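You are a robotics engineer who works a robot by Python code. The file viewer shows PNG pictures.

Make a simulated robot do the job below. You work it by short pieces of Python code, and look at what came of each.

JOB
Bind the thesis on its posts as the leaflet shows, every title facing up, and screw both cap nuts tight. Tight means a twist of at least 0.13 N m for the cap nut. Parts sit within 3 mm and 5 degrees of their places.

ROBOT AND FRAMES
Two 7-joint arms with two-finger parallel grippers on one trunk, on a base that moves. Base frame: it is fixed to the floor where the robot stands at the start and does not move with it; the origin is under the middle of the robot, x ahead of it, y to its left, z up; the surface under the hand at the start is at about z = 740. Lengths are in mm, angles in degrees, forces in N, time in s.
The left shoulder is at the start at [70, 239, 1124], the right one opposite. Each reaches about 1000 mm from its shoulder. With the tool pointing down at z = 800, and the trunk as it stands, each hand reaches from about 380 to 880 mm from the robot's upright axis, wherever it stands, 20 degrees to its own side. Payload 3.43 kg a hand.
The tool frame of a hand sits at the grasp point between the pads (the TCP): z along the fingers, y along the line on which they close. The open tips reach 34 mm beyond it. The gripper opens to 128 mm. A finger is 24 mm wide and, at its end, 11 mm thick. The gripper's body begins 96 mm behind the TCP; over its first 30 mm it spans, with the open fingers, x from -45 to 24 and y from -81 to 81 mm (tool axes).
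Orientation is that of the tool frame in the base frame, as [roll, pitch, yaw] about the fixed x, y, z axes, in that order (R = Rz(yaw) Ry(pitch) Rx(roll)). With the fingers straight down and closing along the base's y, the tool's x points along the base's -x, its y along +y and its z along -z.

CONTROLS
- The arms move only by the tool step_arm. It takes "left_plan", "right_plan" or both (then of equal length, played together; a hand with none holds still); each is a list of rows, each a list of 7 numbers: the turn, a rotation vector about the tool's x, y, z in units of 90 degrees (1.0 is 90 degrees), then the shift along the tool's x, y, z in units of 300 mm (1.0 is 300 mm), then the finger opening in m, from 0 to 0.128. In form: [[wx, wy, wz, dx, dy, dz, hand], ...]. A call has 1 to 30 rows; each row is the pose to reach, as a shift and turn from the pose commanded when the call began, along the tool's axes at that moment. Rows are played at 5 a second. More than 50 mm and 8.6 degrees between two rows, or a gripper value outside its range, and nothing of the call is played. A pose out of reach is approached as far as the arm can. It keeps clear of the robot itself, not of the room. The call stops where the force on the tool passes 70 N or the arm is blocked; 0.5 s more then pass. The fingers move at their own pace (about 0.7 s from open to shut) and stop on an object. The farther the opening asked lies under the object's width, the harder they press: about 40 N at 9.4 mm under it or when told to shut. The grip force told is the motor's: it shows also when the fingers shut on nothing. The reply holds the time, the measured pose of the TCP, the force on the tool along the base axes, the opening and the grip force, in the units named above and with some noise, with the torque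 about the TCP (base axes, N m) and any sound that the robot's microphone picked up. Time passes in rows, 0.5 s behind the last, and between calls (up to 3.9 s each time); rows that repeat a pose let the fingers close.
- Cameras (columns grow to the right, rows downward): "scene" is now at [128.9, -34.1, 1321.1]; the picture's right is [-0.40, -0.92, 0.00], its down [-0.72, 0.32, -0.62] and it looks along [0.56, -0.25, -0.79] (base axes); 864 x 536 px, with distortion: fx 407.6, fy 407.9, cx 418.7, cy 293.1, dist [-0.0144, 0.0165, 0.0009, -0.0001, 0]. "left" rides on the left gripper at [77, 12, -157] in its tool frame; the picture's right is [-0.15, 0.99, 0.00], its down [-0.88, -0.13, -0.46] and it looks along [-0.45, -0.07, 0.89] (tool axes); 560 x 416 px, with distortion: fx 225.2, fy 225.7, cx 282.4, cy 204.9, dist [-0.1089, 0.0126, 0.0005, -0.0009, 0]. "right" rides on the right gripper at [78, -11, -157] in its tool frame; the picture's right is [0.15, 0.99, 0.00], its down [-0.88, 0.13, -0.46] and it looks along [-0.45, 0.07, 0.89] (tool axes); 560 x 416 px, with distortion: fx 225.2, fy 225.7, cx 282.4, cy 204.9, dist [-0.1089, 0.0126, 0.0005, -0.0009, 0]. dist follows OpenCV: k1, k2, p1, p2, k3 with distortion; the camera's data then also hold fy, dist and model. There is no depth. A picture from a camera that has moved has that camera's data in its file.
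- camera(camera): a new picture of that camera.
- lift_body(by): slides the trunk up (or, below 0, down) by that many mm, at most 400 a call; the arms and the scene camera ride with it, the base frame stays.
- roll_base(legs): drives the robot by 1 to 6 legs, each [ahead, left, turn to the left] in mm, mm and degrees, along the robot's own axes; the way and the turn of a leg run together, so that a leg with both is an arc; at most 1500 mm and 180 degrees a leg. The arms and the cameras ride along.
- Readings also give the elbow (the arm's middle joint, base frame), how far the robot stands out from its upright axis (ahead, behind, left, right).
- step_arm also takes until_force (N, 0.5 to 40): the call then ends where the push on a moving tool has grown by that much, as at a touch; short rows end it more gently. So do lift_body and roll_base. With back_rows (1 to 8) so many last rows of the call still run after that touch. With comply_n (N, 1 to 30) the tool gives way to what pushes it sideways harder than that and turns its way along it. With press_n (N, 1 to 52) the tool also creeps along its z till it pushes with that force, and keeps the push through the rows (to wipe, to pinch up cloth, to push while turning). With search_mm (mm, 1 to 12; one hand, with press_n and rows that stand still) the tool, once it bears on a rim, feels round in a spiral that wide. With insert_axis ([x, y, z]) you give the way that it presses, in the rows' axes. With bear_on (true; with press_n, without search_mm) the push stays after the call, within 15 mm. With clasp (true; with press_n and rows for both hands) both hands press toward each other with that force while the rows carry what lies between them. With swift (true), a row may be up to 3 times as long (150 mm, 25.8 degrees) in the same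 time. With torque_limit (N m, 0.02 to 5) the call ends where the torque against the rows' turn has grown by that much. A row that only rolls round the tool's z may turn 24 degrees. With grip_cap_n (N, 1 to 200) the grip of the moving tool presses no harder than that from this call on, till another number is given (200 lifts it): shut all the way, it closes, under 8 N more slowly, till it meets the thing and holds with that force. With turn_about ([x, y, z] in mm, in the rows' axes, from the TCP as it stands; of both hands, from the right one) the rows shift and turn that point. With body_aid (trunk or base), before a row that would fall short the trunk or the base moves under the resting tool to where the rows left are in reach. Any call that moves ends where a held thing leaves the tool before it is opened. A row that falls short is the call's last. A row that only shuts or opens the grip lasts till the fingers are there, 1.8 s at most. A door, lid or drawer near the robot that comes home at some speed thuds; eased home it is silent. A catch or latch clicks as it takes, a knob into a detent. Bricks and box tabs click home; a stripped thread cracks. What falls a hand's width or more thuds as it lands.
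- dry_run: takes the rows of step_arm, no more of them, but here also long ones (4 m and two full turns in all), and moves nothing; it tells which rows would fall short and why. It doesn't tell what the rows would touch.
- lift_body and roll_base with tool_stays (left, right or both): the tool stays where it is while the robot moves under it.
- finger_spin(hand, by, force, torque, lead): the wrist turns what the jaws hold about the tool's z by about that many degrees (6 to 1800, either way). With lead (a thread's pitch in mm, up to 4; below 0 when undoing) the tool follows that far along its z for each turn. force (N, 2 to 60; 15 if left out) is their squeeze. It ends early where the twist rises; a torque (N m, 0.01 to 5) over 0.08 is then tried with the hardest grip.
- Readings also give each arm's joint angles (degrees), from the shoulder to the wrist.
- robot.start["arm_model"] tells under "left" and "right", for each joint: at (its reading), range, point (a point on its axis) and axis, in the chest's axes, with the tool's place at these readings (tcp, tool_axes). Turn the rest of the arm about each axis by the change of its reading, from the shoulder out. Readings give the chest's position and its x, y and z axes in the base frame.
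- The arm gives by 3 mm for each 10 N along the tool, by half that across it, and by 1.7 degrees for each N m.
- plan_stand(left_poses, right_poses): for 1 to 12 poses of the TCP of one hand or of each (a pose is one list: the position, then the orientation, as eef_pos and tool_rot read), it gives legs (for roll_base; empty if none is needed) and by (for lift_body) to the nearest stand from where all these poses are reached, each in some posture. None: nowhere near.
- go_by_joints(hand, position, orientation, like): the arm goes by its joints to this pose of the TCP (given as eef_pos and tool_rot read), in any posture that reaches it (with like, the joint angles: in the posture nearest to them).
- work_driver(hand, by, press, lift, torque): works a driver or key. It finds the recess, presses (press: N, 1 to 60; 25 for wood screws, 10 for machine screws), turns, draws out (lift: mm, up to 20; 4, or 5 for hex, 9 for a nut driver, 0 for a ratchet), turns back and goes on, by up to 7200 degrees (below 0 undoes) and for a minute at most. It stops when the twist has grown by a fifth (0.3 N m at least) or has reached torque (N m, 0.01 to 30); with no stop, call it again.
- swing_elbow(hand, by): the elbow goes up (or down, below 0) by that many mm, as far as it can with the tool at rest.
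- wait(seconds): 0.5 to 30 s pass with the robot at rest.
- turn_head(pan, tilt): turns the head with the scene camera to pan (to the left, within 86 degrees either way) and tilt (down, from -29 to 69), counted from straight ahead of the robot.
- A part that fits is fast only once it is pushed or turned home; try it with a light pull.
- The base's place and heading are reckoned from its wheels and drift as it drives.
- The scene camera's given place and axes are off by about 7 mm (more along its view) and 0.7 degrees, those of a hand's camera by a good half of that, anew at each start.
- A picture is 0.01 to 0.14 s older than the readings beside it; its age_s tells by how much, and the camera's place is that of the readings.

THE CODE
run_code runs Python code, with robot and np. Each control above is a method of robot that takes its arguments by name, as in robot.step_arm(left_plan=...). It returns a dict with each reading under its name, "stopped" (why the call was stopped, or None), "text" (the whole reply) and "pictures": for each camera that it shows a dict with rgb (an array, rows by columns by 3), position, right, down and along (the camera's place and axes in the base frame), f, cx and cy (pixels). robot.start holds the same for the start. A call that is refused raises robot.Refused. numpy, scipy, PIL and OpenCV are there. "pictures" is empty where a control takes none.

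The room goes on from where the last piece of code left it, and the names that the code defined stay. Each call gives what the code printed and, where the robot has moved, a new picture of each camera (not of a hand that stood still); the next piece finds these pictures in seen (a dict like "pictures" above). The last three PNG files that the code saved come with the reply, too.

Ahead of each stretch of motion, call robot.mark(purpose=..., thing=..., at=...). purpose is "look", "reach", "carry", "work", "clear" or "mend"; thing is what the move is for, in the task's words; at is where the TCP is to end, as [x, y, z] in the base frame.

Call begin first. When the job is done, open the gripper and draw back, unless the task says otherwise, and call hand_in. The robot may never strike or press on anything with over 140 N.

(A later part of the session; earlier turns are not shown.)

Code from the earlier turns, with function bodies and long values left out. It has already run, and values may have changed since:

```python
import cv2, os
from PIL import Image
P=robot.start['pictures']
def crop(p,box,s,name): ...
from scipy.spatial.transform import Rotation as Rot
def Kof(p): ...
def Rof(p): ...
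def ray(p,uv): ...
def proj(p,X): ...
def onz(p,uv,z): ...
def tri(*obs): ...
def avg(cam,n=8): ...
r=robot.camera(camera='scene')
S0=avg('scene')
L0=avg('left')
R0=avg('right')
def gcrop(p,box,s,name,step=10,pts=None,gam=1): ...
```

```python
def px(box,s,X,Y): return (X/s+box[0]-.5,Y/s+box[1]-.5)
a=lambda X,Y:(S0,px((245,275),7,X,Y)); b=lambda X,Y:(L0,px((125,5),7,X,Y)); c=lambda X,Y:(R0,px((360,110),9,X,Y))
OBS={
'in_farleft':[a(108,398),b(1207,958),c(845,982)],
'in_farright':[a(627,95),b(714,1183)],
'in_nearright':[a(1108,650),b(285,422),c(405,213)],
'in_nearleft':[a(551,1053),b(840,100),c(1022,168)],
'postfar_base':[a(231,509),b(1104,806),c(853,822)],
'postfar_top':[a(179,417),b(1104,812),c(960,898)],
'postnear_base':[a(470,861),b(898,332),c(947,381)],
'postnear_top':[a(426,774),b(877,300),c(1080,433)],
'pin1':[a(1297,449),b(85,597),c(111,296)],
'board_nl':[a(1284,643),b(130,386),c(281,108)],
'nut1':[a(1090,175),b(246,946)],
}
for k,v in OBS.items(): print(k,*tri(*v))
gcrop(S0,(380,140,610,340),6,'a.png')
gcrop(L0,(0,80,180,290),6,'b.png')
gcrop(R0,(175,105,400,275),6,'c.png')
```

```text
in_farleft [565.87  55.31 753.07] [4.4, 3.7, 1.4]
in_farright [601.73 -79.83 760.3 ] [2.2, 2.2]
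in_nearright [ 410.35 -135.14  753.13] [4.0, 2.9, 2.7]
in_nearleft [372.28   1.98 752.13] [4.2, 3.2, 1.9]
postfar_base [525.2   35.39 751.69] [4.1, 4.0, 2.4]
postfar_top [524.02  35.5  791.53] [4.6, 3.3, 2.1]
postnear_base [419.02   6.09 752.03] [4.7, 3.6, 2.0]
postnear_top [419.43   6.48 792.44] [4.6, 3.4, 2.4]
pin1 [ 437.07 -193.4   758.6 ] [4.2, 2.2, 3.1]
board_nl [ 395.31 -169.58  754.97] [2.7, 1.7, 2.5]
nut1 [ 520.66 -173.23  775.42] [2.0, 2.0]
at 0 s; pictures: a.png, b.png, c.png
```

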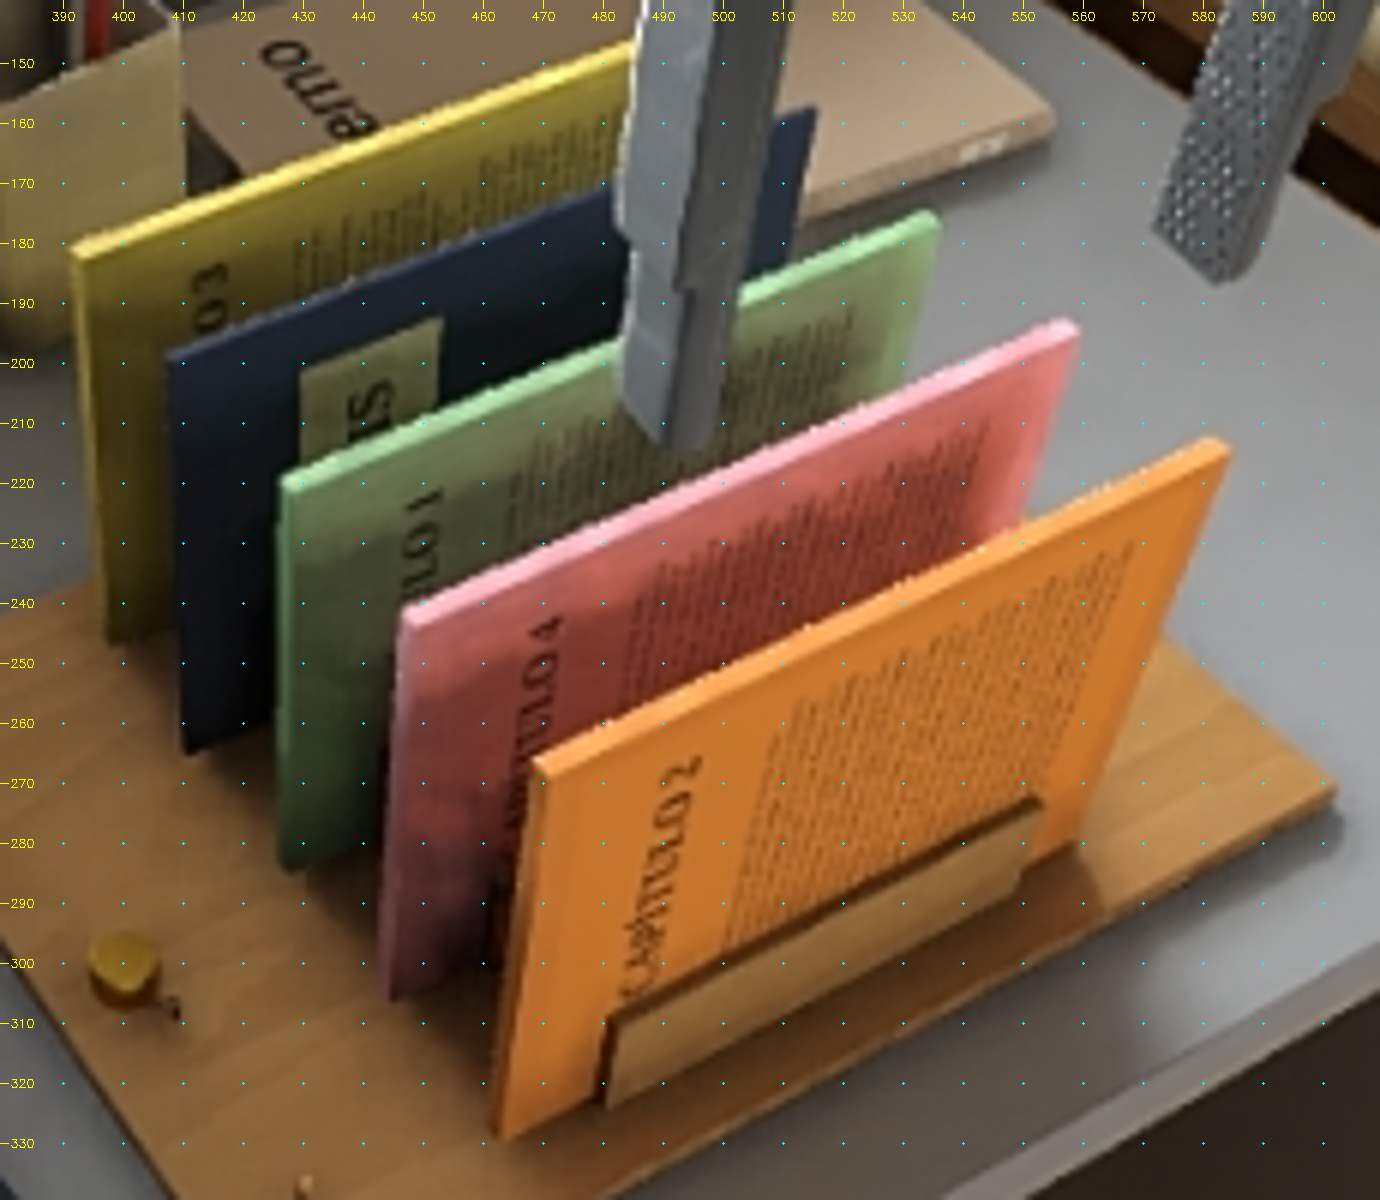

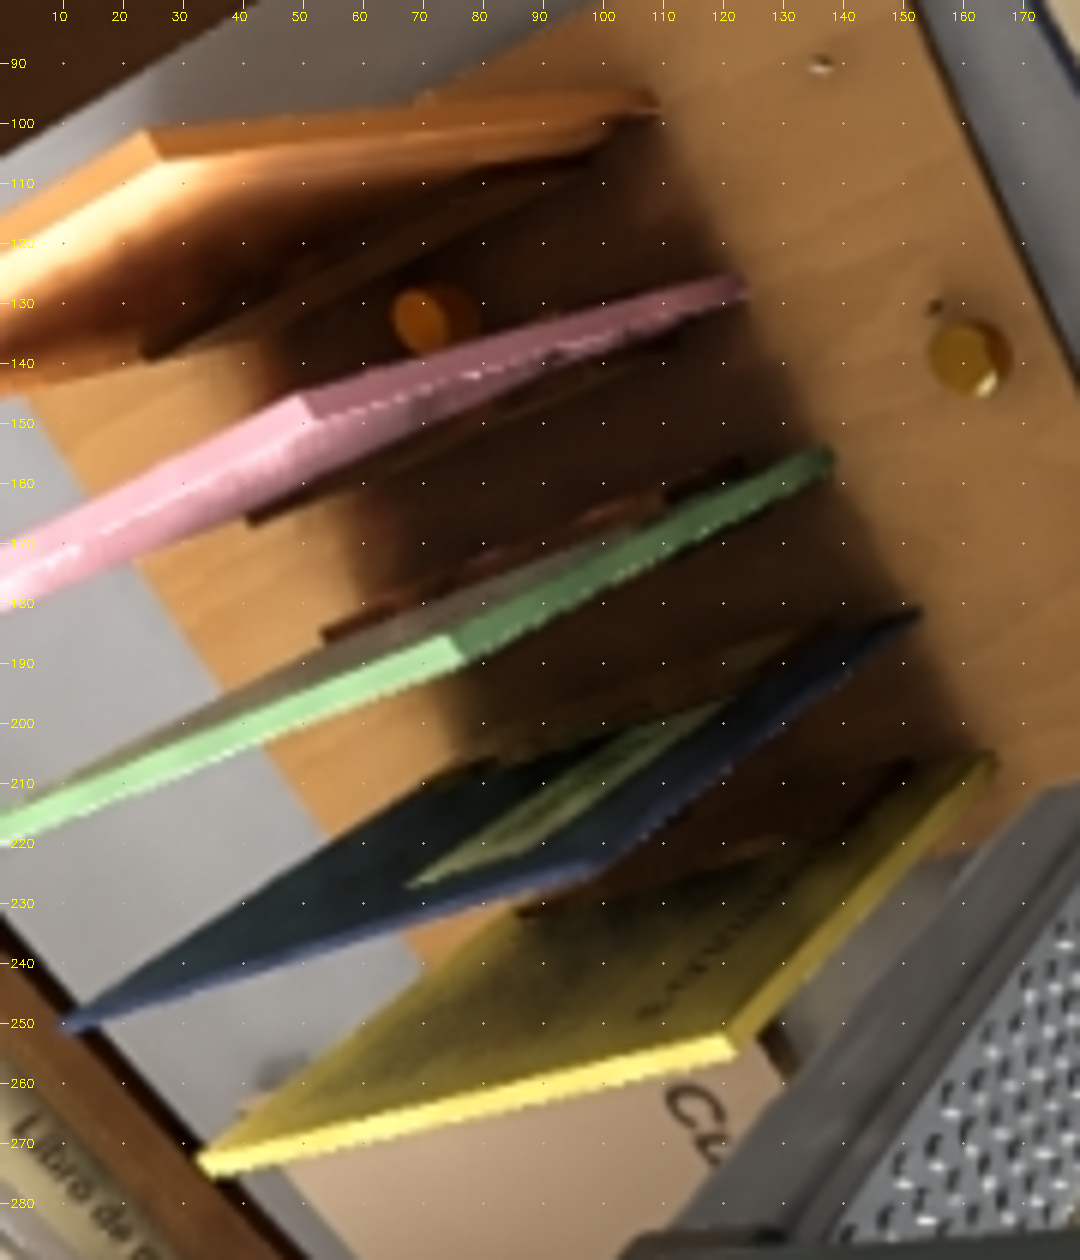

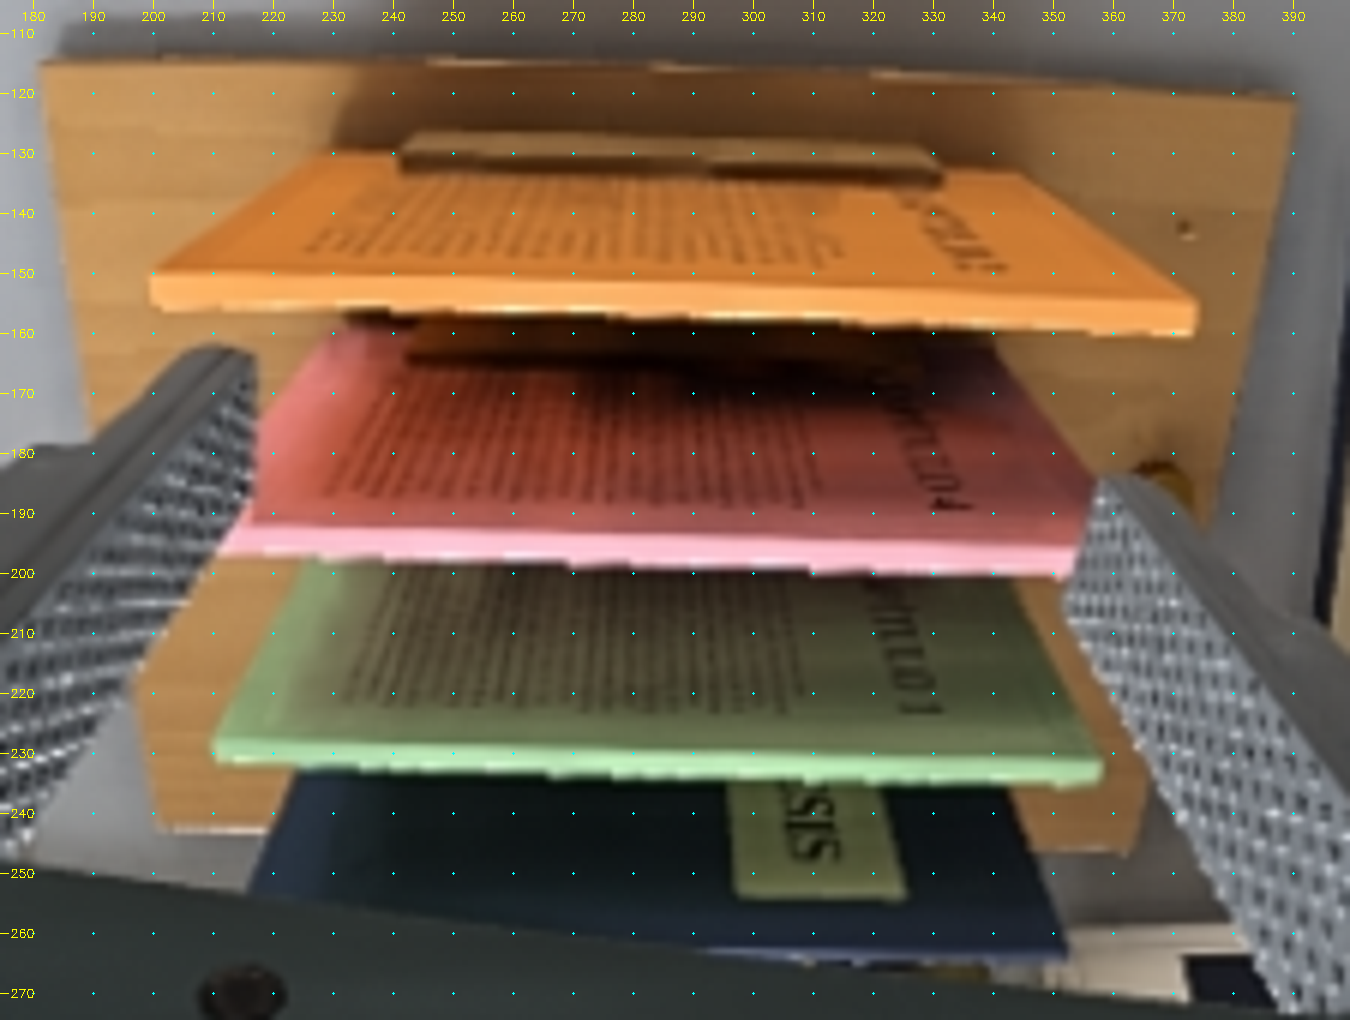

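```python
a=lambda X,Y:(S0,px((380,140),6,X,Y)); b=lambda X,Y:(L0,px((0,80),6,X,Y)); c=lambda X,Y:(R0,px((175,105),6,X,Y))
OBS.update({
'or_TL':[a(547,779),b(146,129),c(1197,300)],
'or_TR':[a(1232,453),c(149,274)],
'or_BL':[a(503,1141),b(652,90),c(1020,173)],
'or_BR':[a(1078,843),c(320,154)],
'pk_TL':[a(413,626),b(301,392)],
'pk_TR':[a(1081,331)],
'pk_BL':[a(391,1001),b(740,274)],
'gr_TL':[a(288,495),b(448,634),c(1103,759)],
'gr_TR':[a(942,223),c(213,738)],
'gr_BL':[a(287,873),b(827,445)],
'bl_TL':[a(171,363),b(598,859),c(1069,955)],
'bl_TR':[a(818,111),b(60,1022)],
'ye_TL':[a(80,260),b(729,1031)],
'ye_BL':[a(112,647),b(991,749)],
'board_nr':[a(1336,785),c(40,63)],
})
for k,v in OBS.items():
    if len(v)>1: print(k,*tri(*v))
for n,uv in [('nut2',b(422,318))]: print(onz(*uv,772))
print('table edge',[onz(S0,u,750) for u in [(200,535),(400,405),(700,247),(72,270)]])
print('leaflet',[onz(S0,u,750) for u in [(129,338),(352,238)]])
```

```text
in_farleft [565.87  55.31 753.07] [4.4, 3.7, 1.4]
in_farright [601.73 -79.83 760.3 ] [2.2, 2.2]
in_nearright [ 410.35 -135.14  753.13] [4.0, 2.9, 2.7]
in_nearleft [372.28   1.98 752.13] [4.2, 3.2, 1.9]
postfar_base [525.2   35.39 751.69] [4.1, 4.0, 2.4]
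postfar_top [524.02  35.5  791.53] [4.6, 3.3, 2.1]
postnear_base [419.02   6.09 752.03] [4.7, 3.6, 2.0]
postnear_top [419.43   6.48 792.44] [4.6, 3.4, 2.4]
pin1 [ 437.07 -193.4   758.6 ] [4.2, 2.2, 3.1]
board_nl [ 395.31 -169.58  754.97] [2.7, 1.7, 2.5]
nut1 [ 520.66 -173.23  775.42] [2.0, 2.0]
or_TL [ 431.76 -248.54  906.11] [4.6, 2.1, 4.7]
or_TR [ 453.35 -450.61  914.24] [3.3, 3.3]
or_BL [ 430.92 -248.73  758.51] [2.2, 2.0, 3.4]
or_BR [ 453.5  -452.26  762.66] [1.8, 1.8]
pk_TL [ 485.74 -236.37  912.15] [0.5, 0.5]
pk_BL [ 485.6  -239.42  762.54] [1.2, 1.2]
gr_TL [ 539.85 -234.23  905.81] [5.4, 2.6, 5.2]
gr_TR [ 561.86 -439.51  909.94] [5.3, 5.3]
gr_BL [ 537.72 -230.66  765.54] [1.2, 1.2]
bl_TL [ 596.49 -225.7   907.58] [4.8, 2.1, 4.2]
bl_TR [ 620.73 -431.23  913.06] [2.1, 2.1]
ye_TL [ 642.4  -213.73  913.91] [0.5, 0.5]
ye_BL [ 642.11 -217.    766.79] [0.5, 0.5]
board_nr [ 436.45 -530.75  771.27] [1.9, 1.9]
[ 475.43 -343.77  772.  ]
table edge [array([302.71, 179.89, 750.  ]), array([ 358.07, -104.85,  750.  ]), array([ 421.68, -764.26,  750.  ]), array([847.1 , 356.35, 750.  ])]
leaflet [array([642.87, 259.54, 750.  ]), array([ 717.96, -147.57,  750.  ])]
at 0 s; pictures: none, as the robot has not moved
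```

```python
def TR(rot): return Rot.from_euler('xyz',rot,degrees=True).as_matrix()
st=robot.start
def tips(pos,R,op):
    pts=[]
    for s in (-1,1):
        for x in (-12,12):
            for y in (0,11):
                pts.append(np.array(pos)+R@np.array([x,s*(op/2+y),34]))
    return np.array(pts)
tl=tips(st['left_eef_pos'],TR(st['left_tool_rot']),128.1); tr_=tips(st['right_eef_pos'],TR(st['right_tool_rot']),128.1)
gcrop(S0,(130,180,310,280),7,'a.png',pts=proj(S0,tl))
gcrop(S0,(470,140,620,230),8,'b.png',pts=proj(S0,tr_))
gcrop(R0,(170,140,560,320),4,'c.png',pts=np.vstack([proj(R0,tr_),proj(R0,tl)]),step=20)
```

```text
at 0 s; pictures: a.png, b.png, c.png
```

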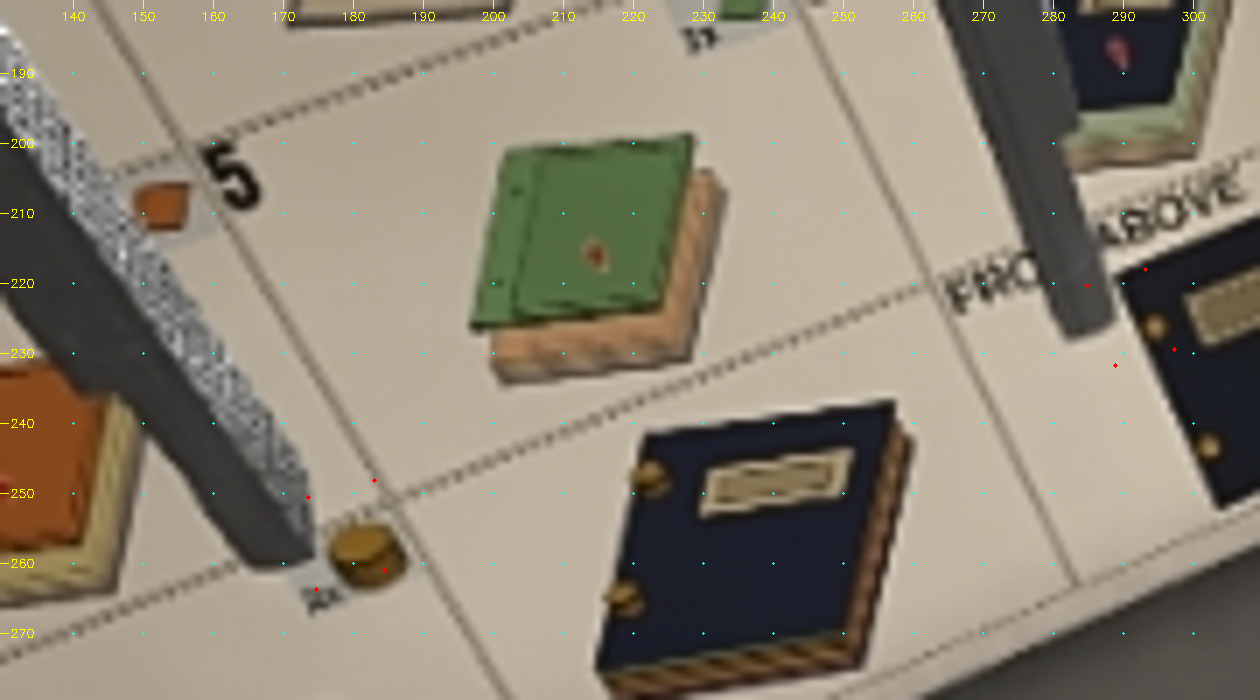

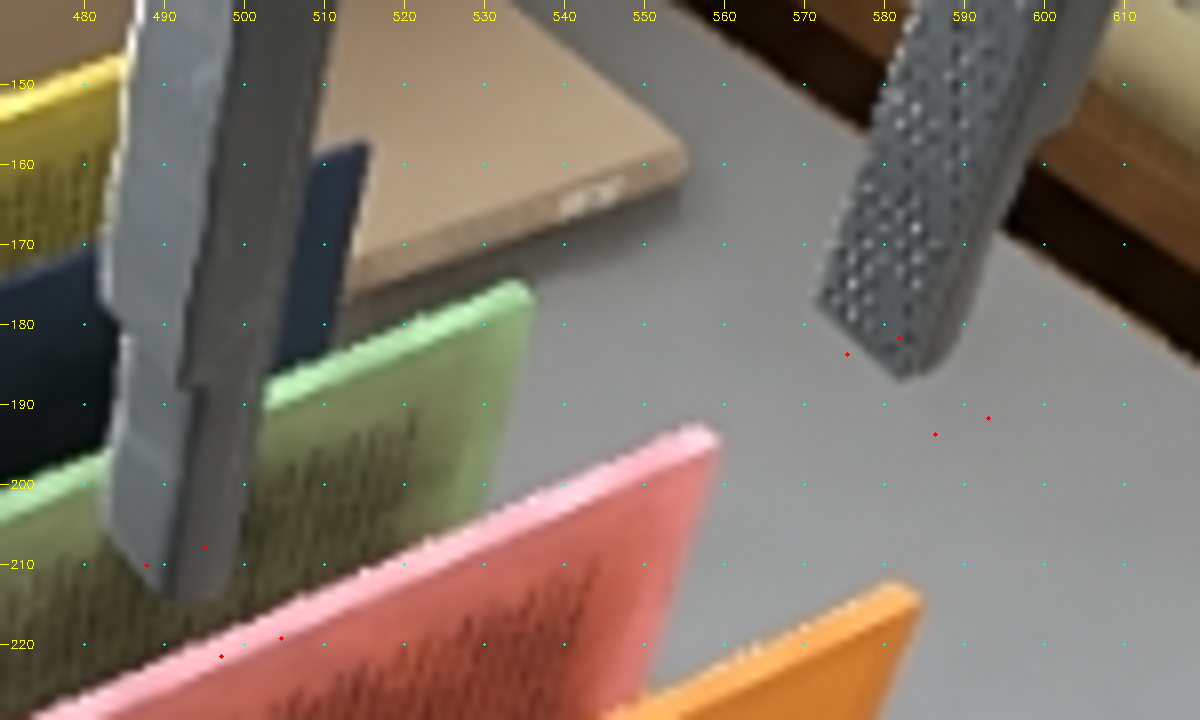

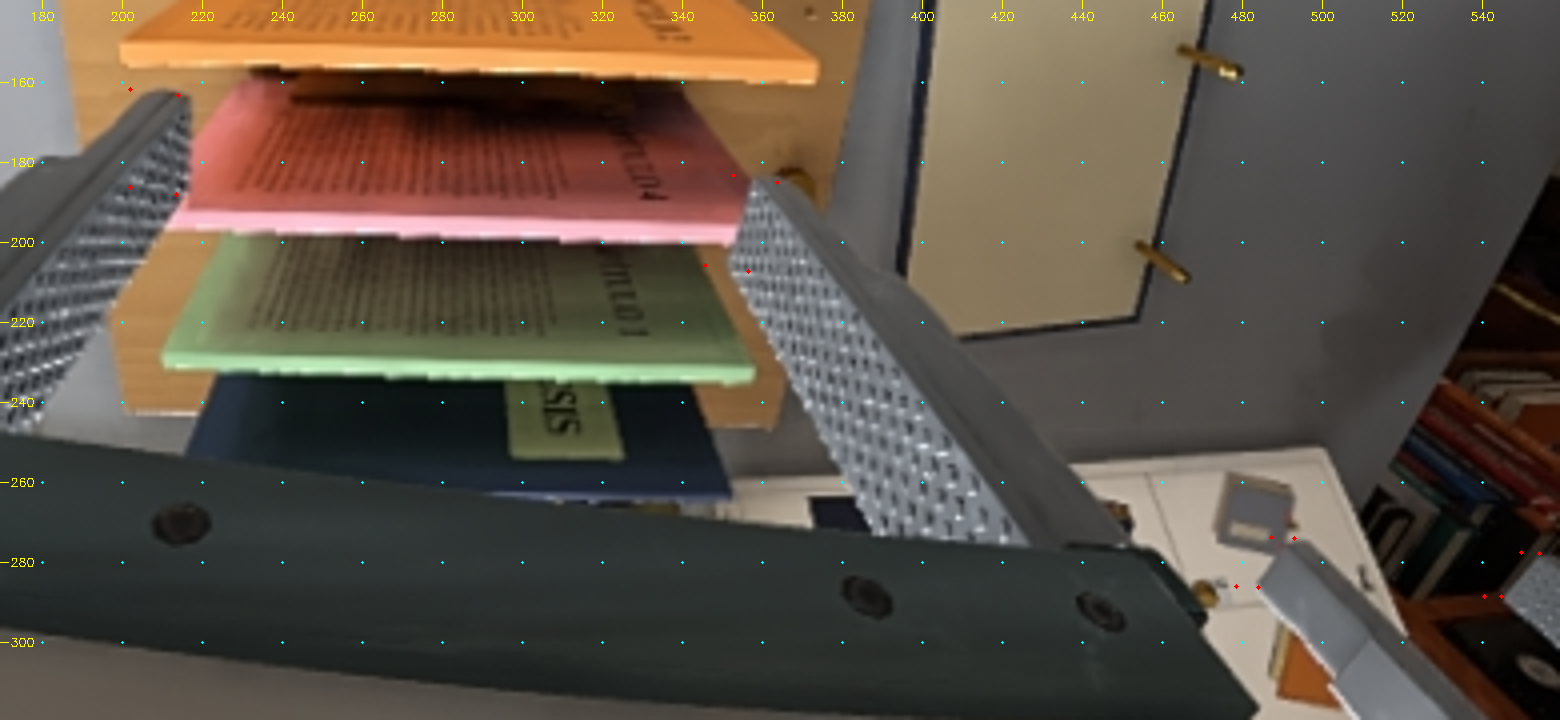

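```python
gcrop(R0,(190,150,380,225),8,'a.png',pts=proj(R0,tr_))
gcrop(L0,(185,150,375,225),8,'b.png',pts=proj(L0,tl))
gcrop(R0,(460,255,560,335),10,'c.png',pts=proj(R0,tl))
```

```text
at 0 s; pictures: a.png, b.png, c.png
```

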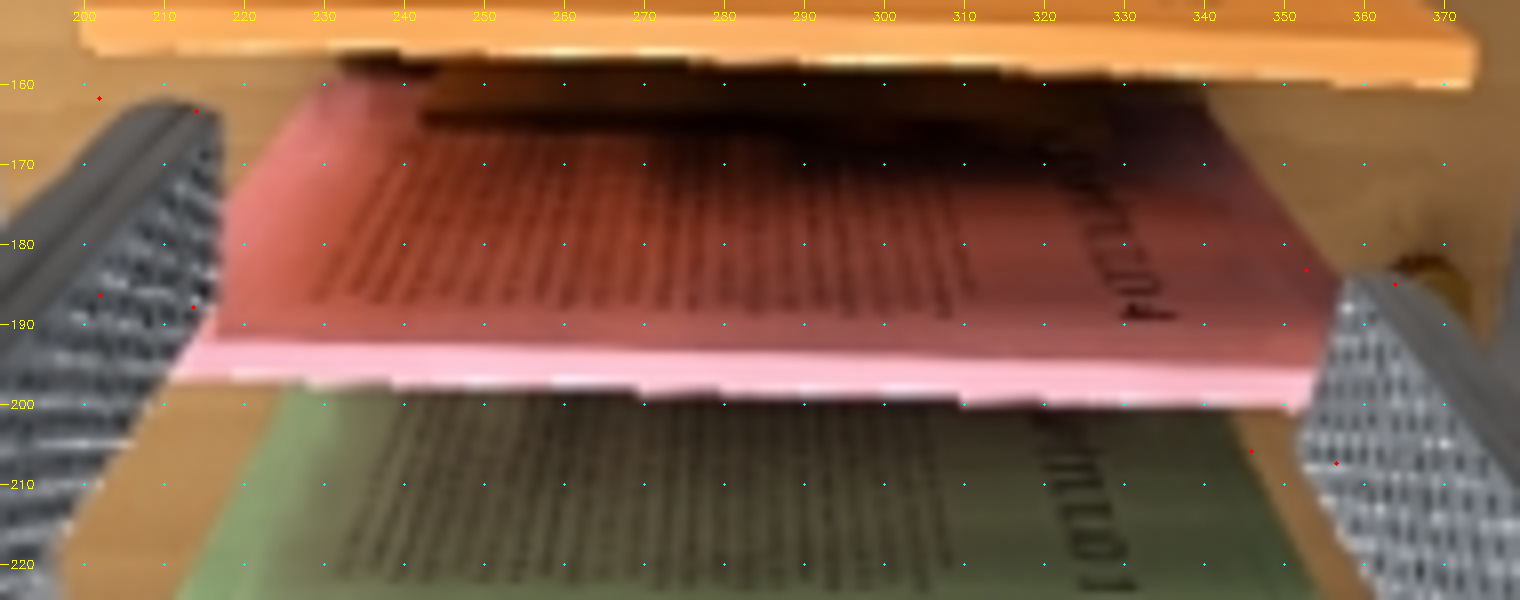

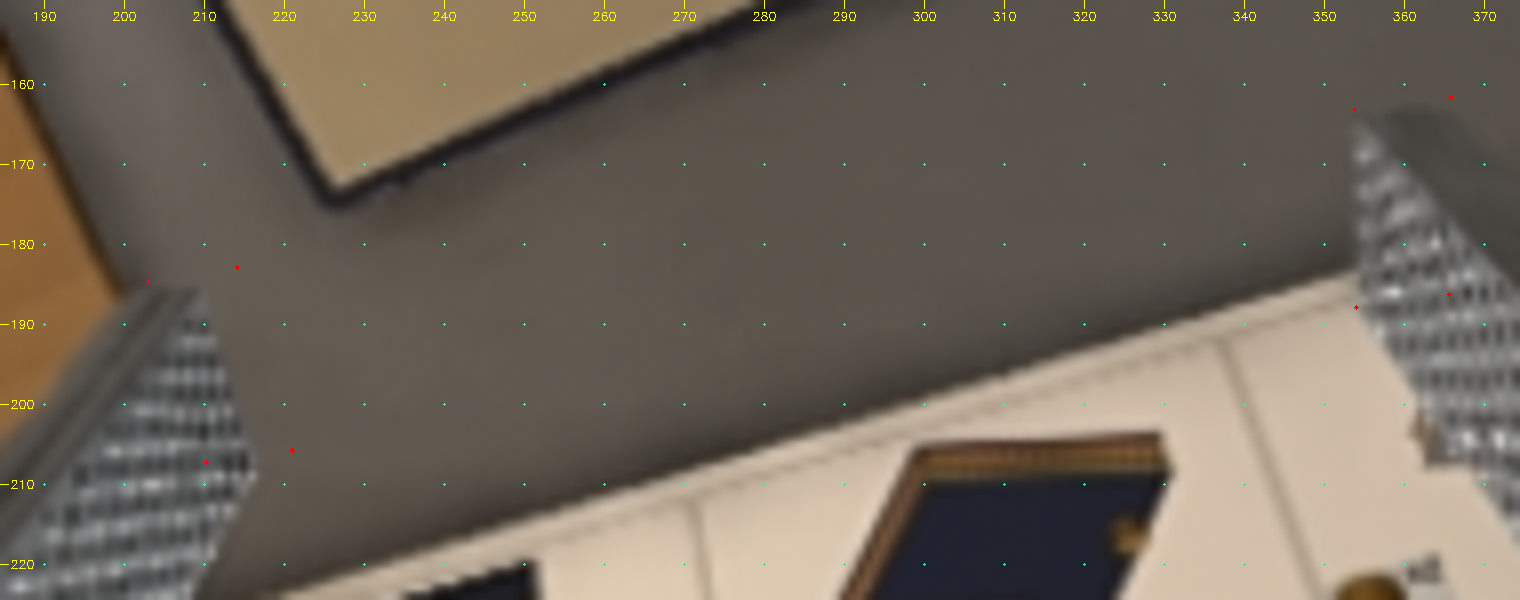

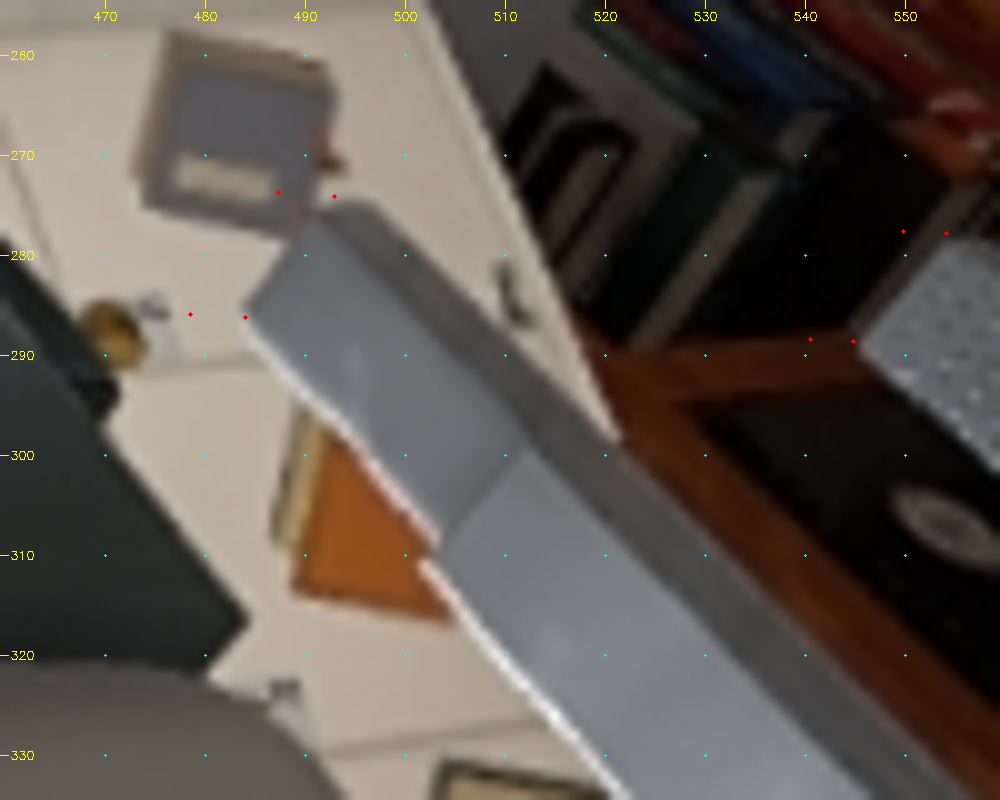

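```python
for p,l in [(S0,[(601,430),(501,501)]),(R0,[(203,66),(291,66),(454,81)]),(L0,[(15,39)])]:
    print([onz(p,u,0) for u in l])
def cen(p,uv,r,dark=True):
    u,v=map(int,uv); g=p['rgb'][max(v-r,0):v+r+1,max(u-r,0):u+r+1,0].astype(float)
    bg=np.median(np.r_[g[0],g[-1],g[:,0],g[:,-1]]); w=np.clip((bg-g)/bg-0.15,0,None)
    yy,xx=np.mgrid[:g.shape[0],:g.shape[1]]
    return (max(u-r,0)+(w*xx).sum()/w.sum(),max(v-r,0)+(w*yy).sum()/w.sum())
print(cen(S0,(601,430),18),cen(S0,(501,501),20),cen(R0,(203,66),13),cen(R0,(291,66),13),cen(L0,(15,39),14))
gcrop(S0,(100,190,370,350),5,'a.png')
gcrop(L0,(200,160,440,290),6,'b.png')
gcrop(S0,(560,70,810,300),5,'c.png')
```

```text
[array([ 316.28, -766.78,    0.  ]), array([ 265.57, -359.3 ,    0.  ])]
[array([ 311.06, -747.95,    0.  ]), array([ 259.21, -345.46,    0.  ]), array([163.49, 460.03,   0.  ])]
[array([  -38.41, -1213.56,     0.  ])]
(np.float64(603.8290957185395), np.float64(429.78970686016595)) (np.float64(501.6582715763471), np.float64(503.57925296102695)) (np.float64(202.58066612510154), np.float64(65.47424857839155)) (np.float64(290.42667008481277), np.float64(64.78227121564942)) (np.float64(14.528427369463003), np.float64(38.32225934174709))
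at 0 s; pictures: a.png, b.png, c.png
```

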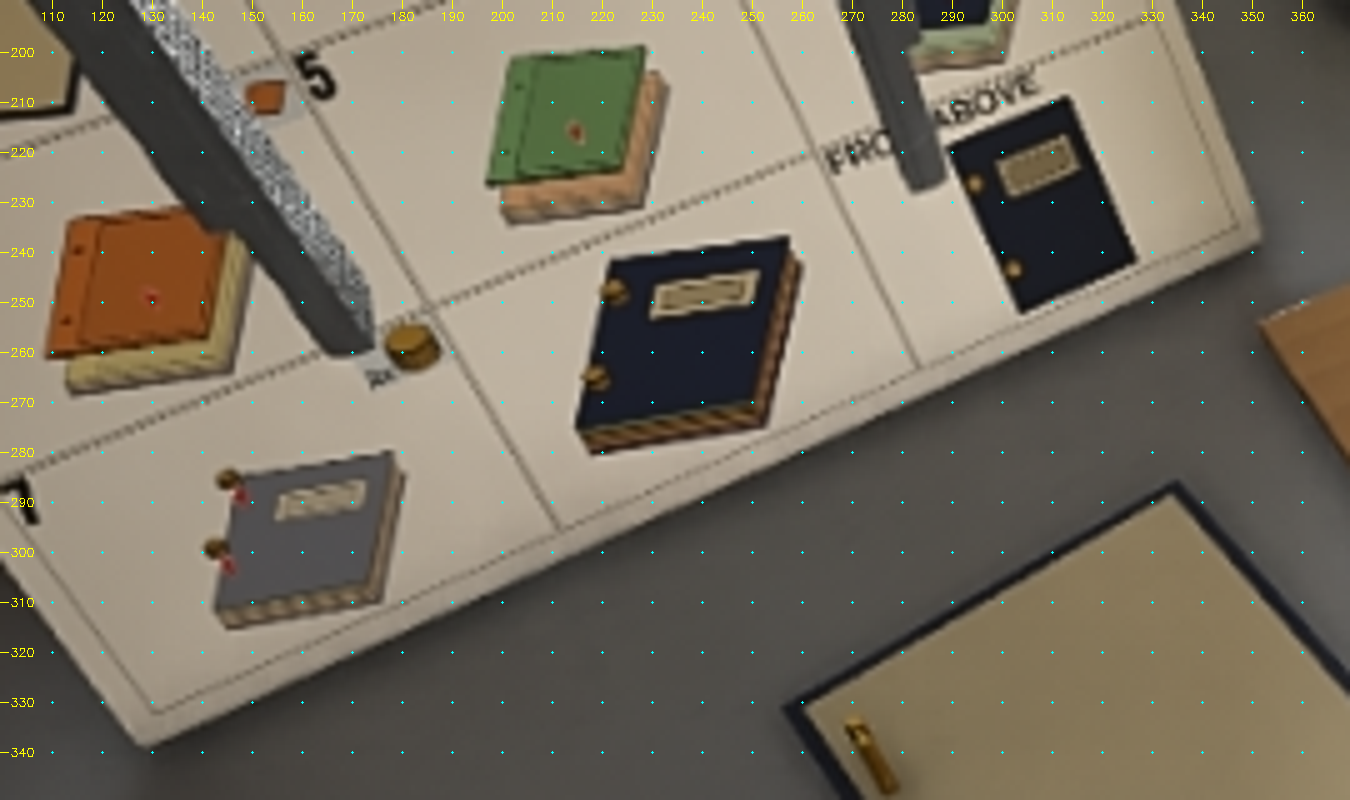

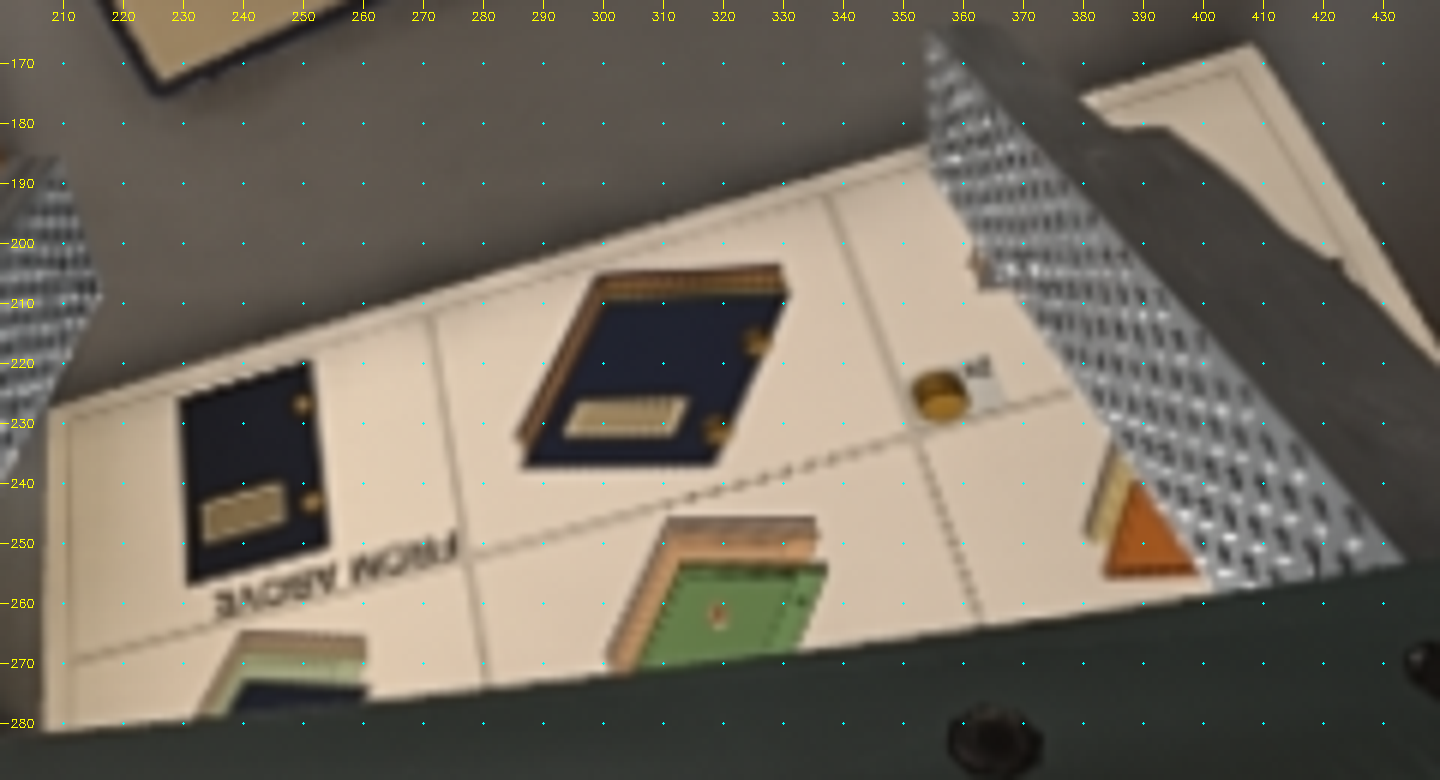

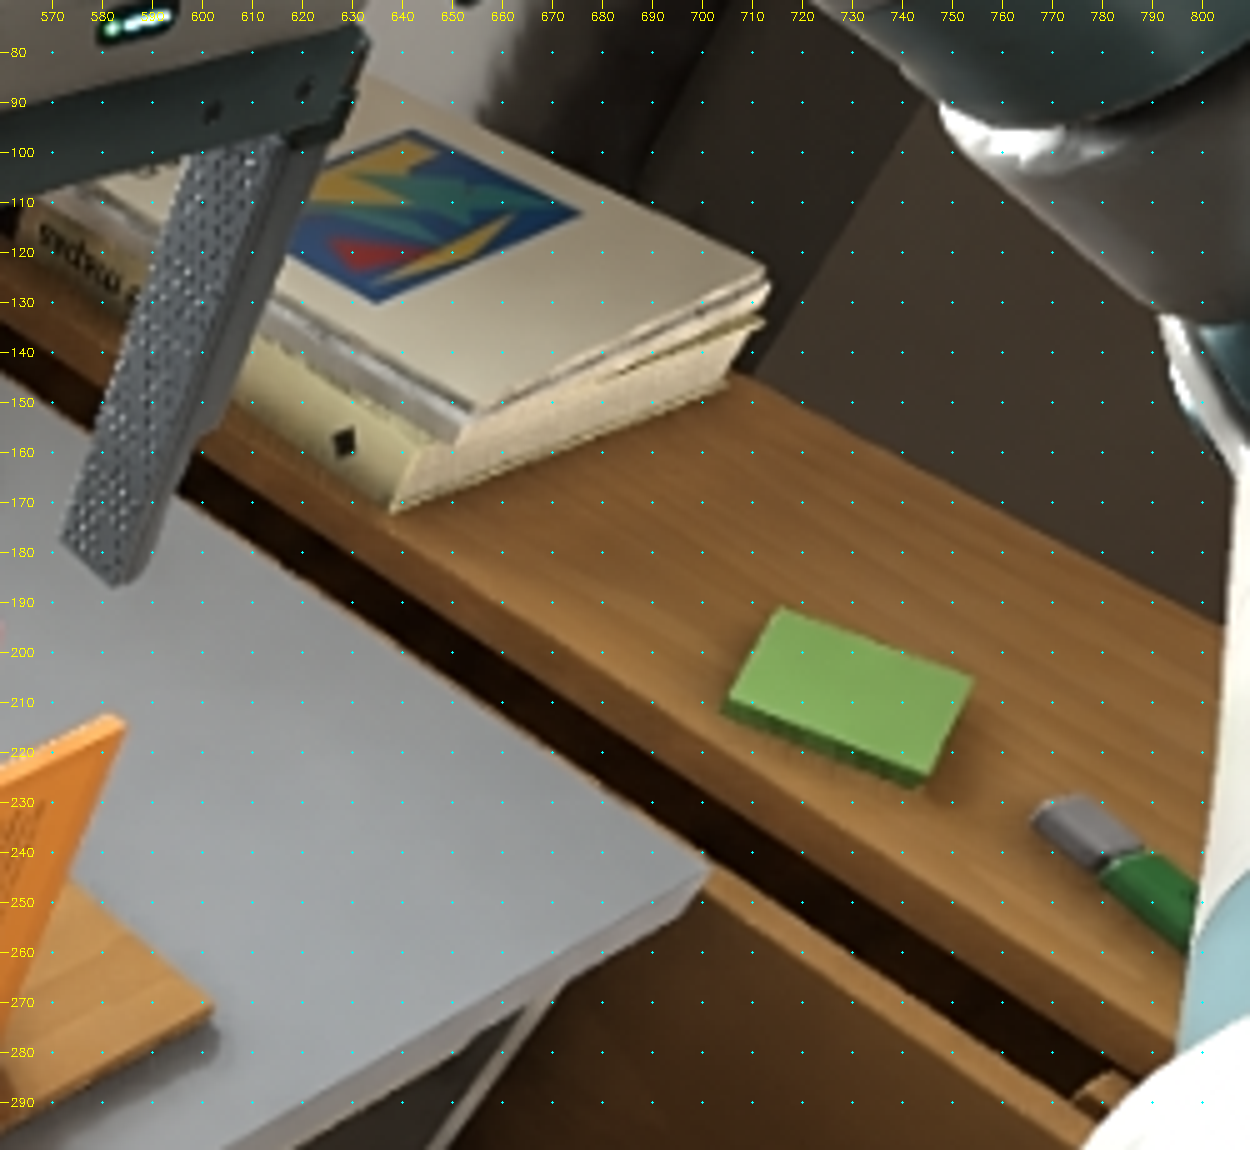

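```python
gcrop(R0,(0,60,200,310),5,'a.png')
gcrop(R0,(170,30,330,110),8,'b.png')
gcrop(S0,(470,400,630,530),7,'c.png')
```

```text
at 0 s; pictures: a.png, b.png, c.png
```

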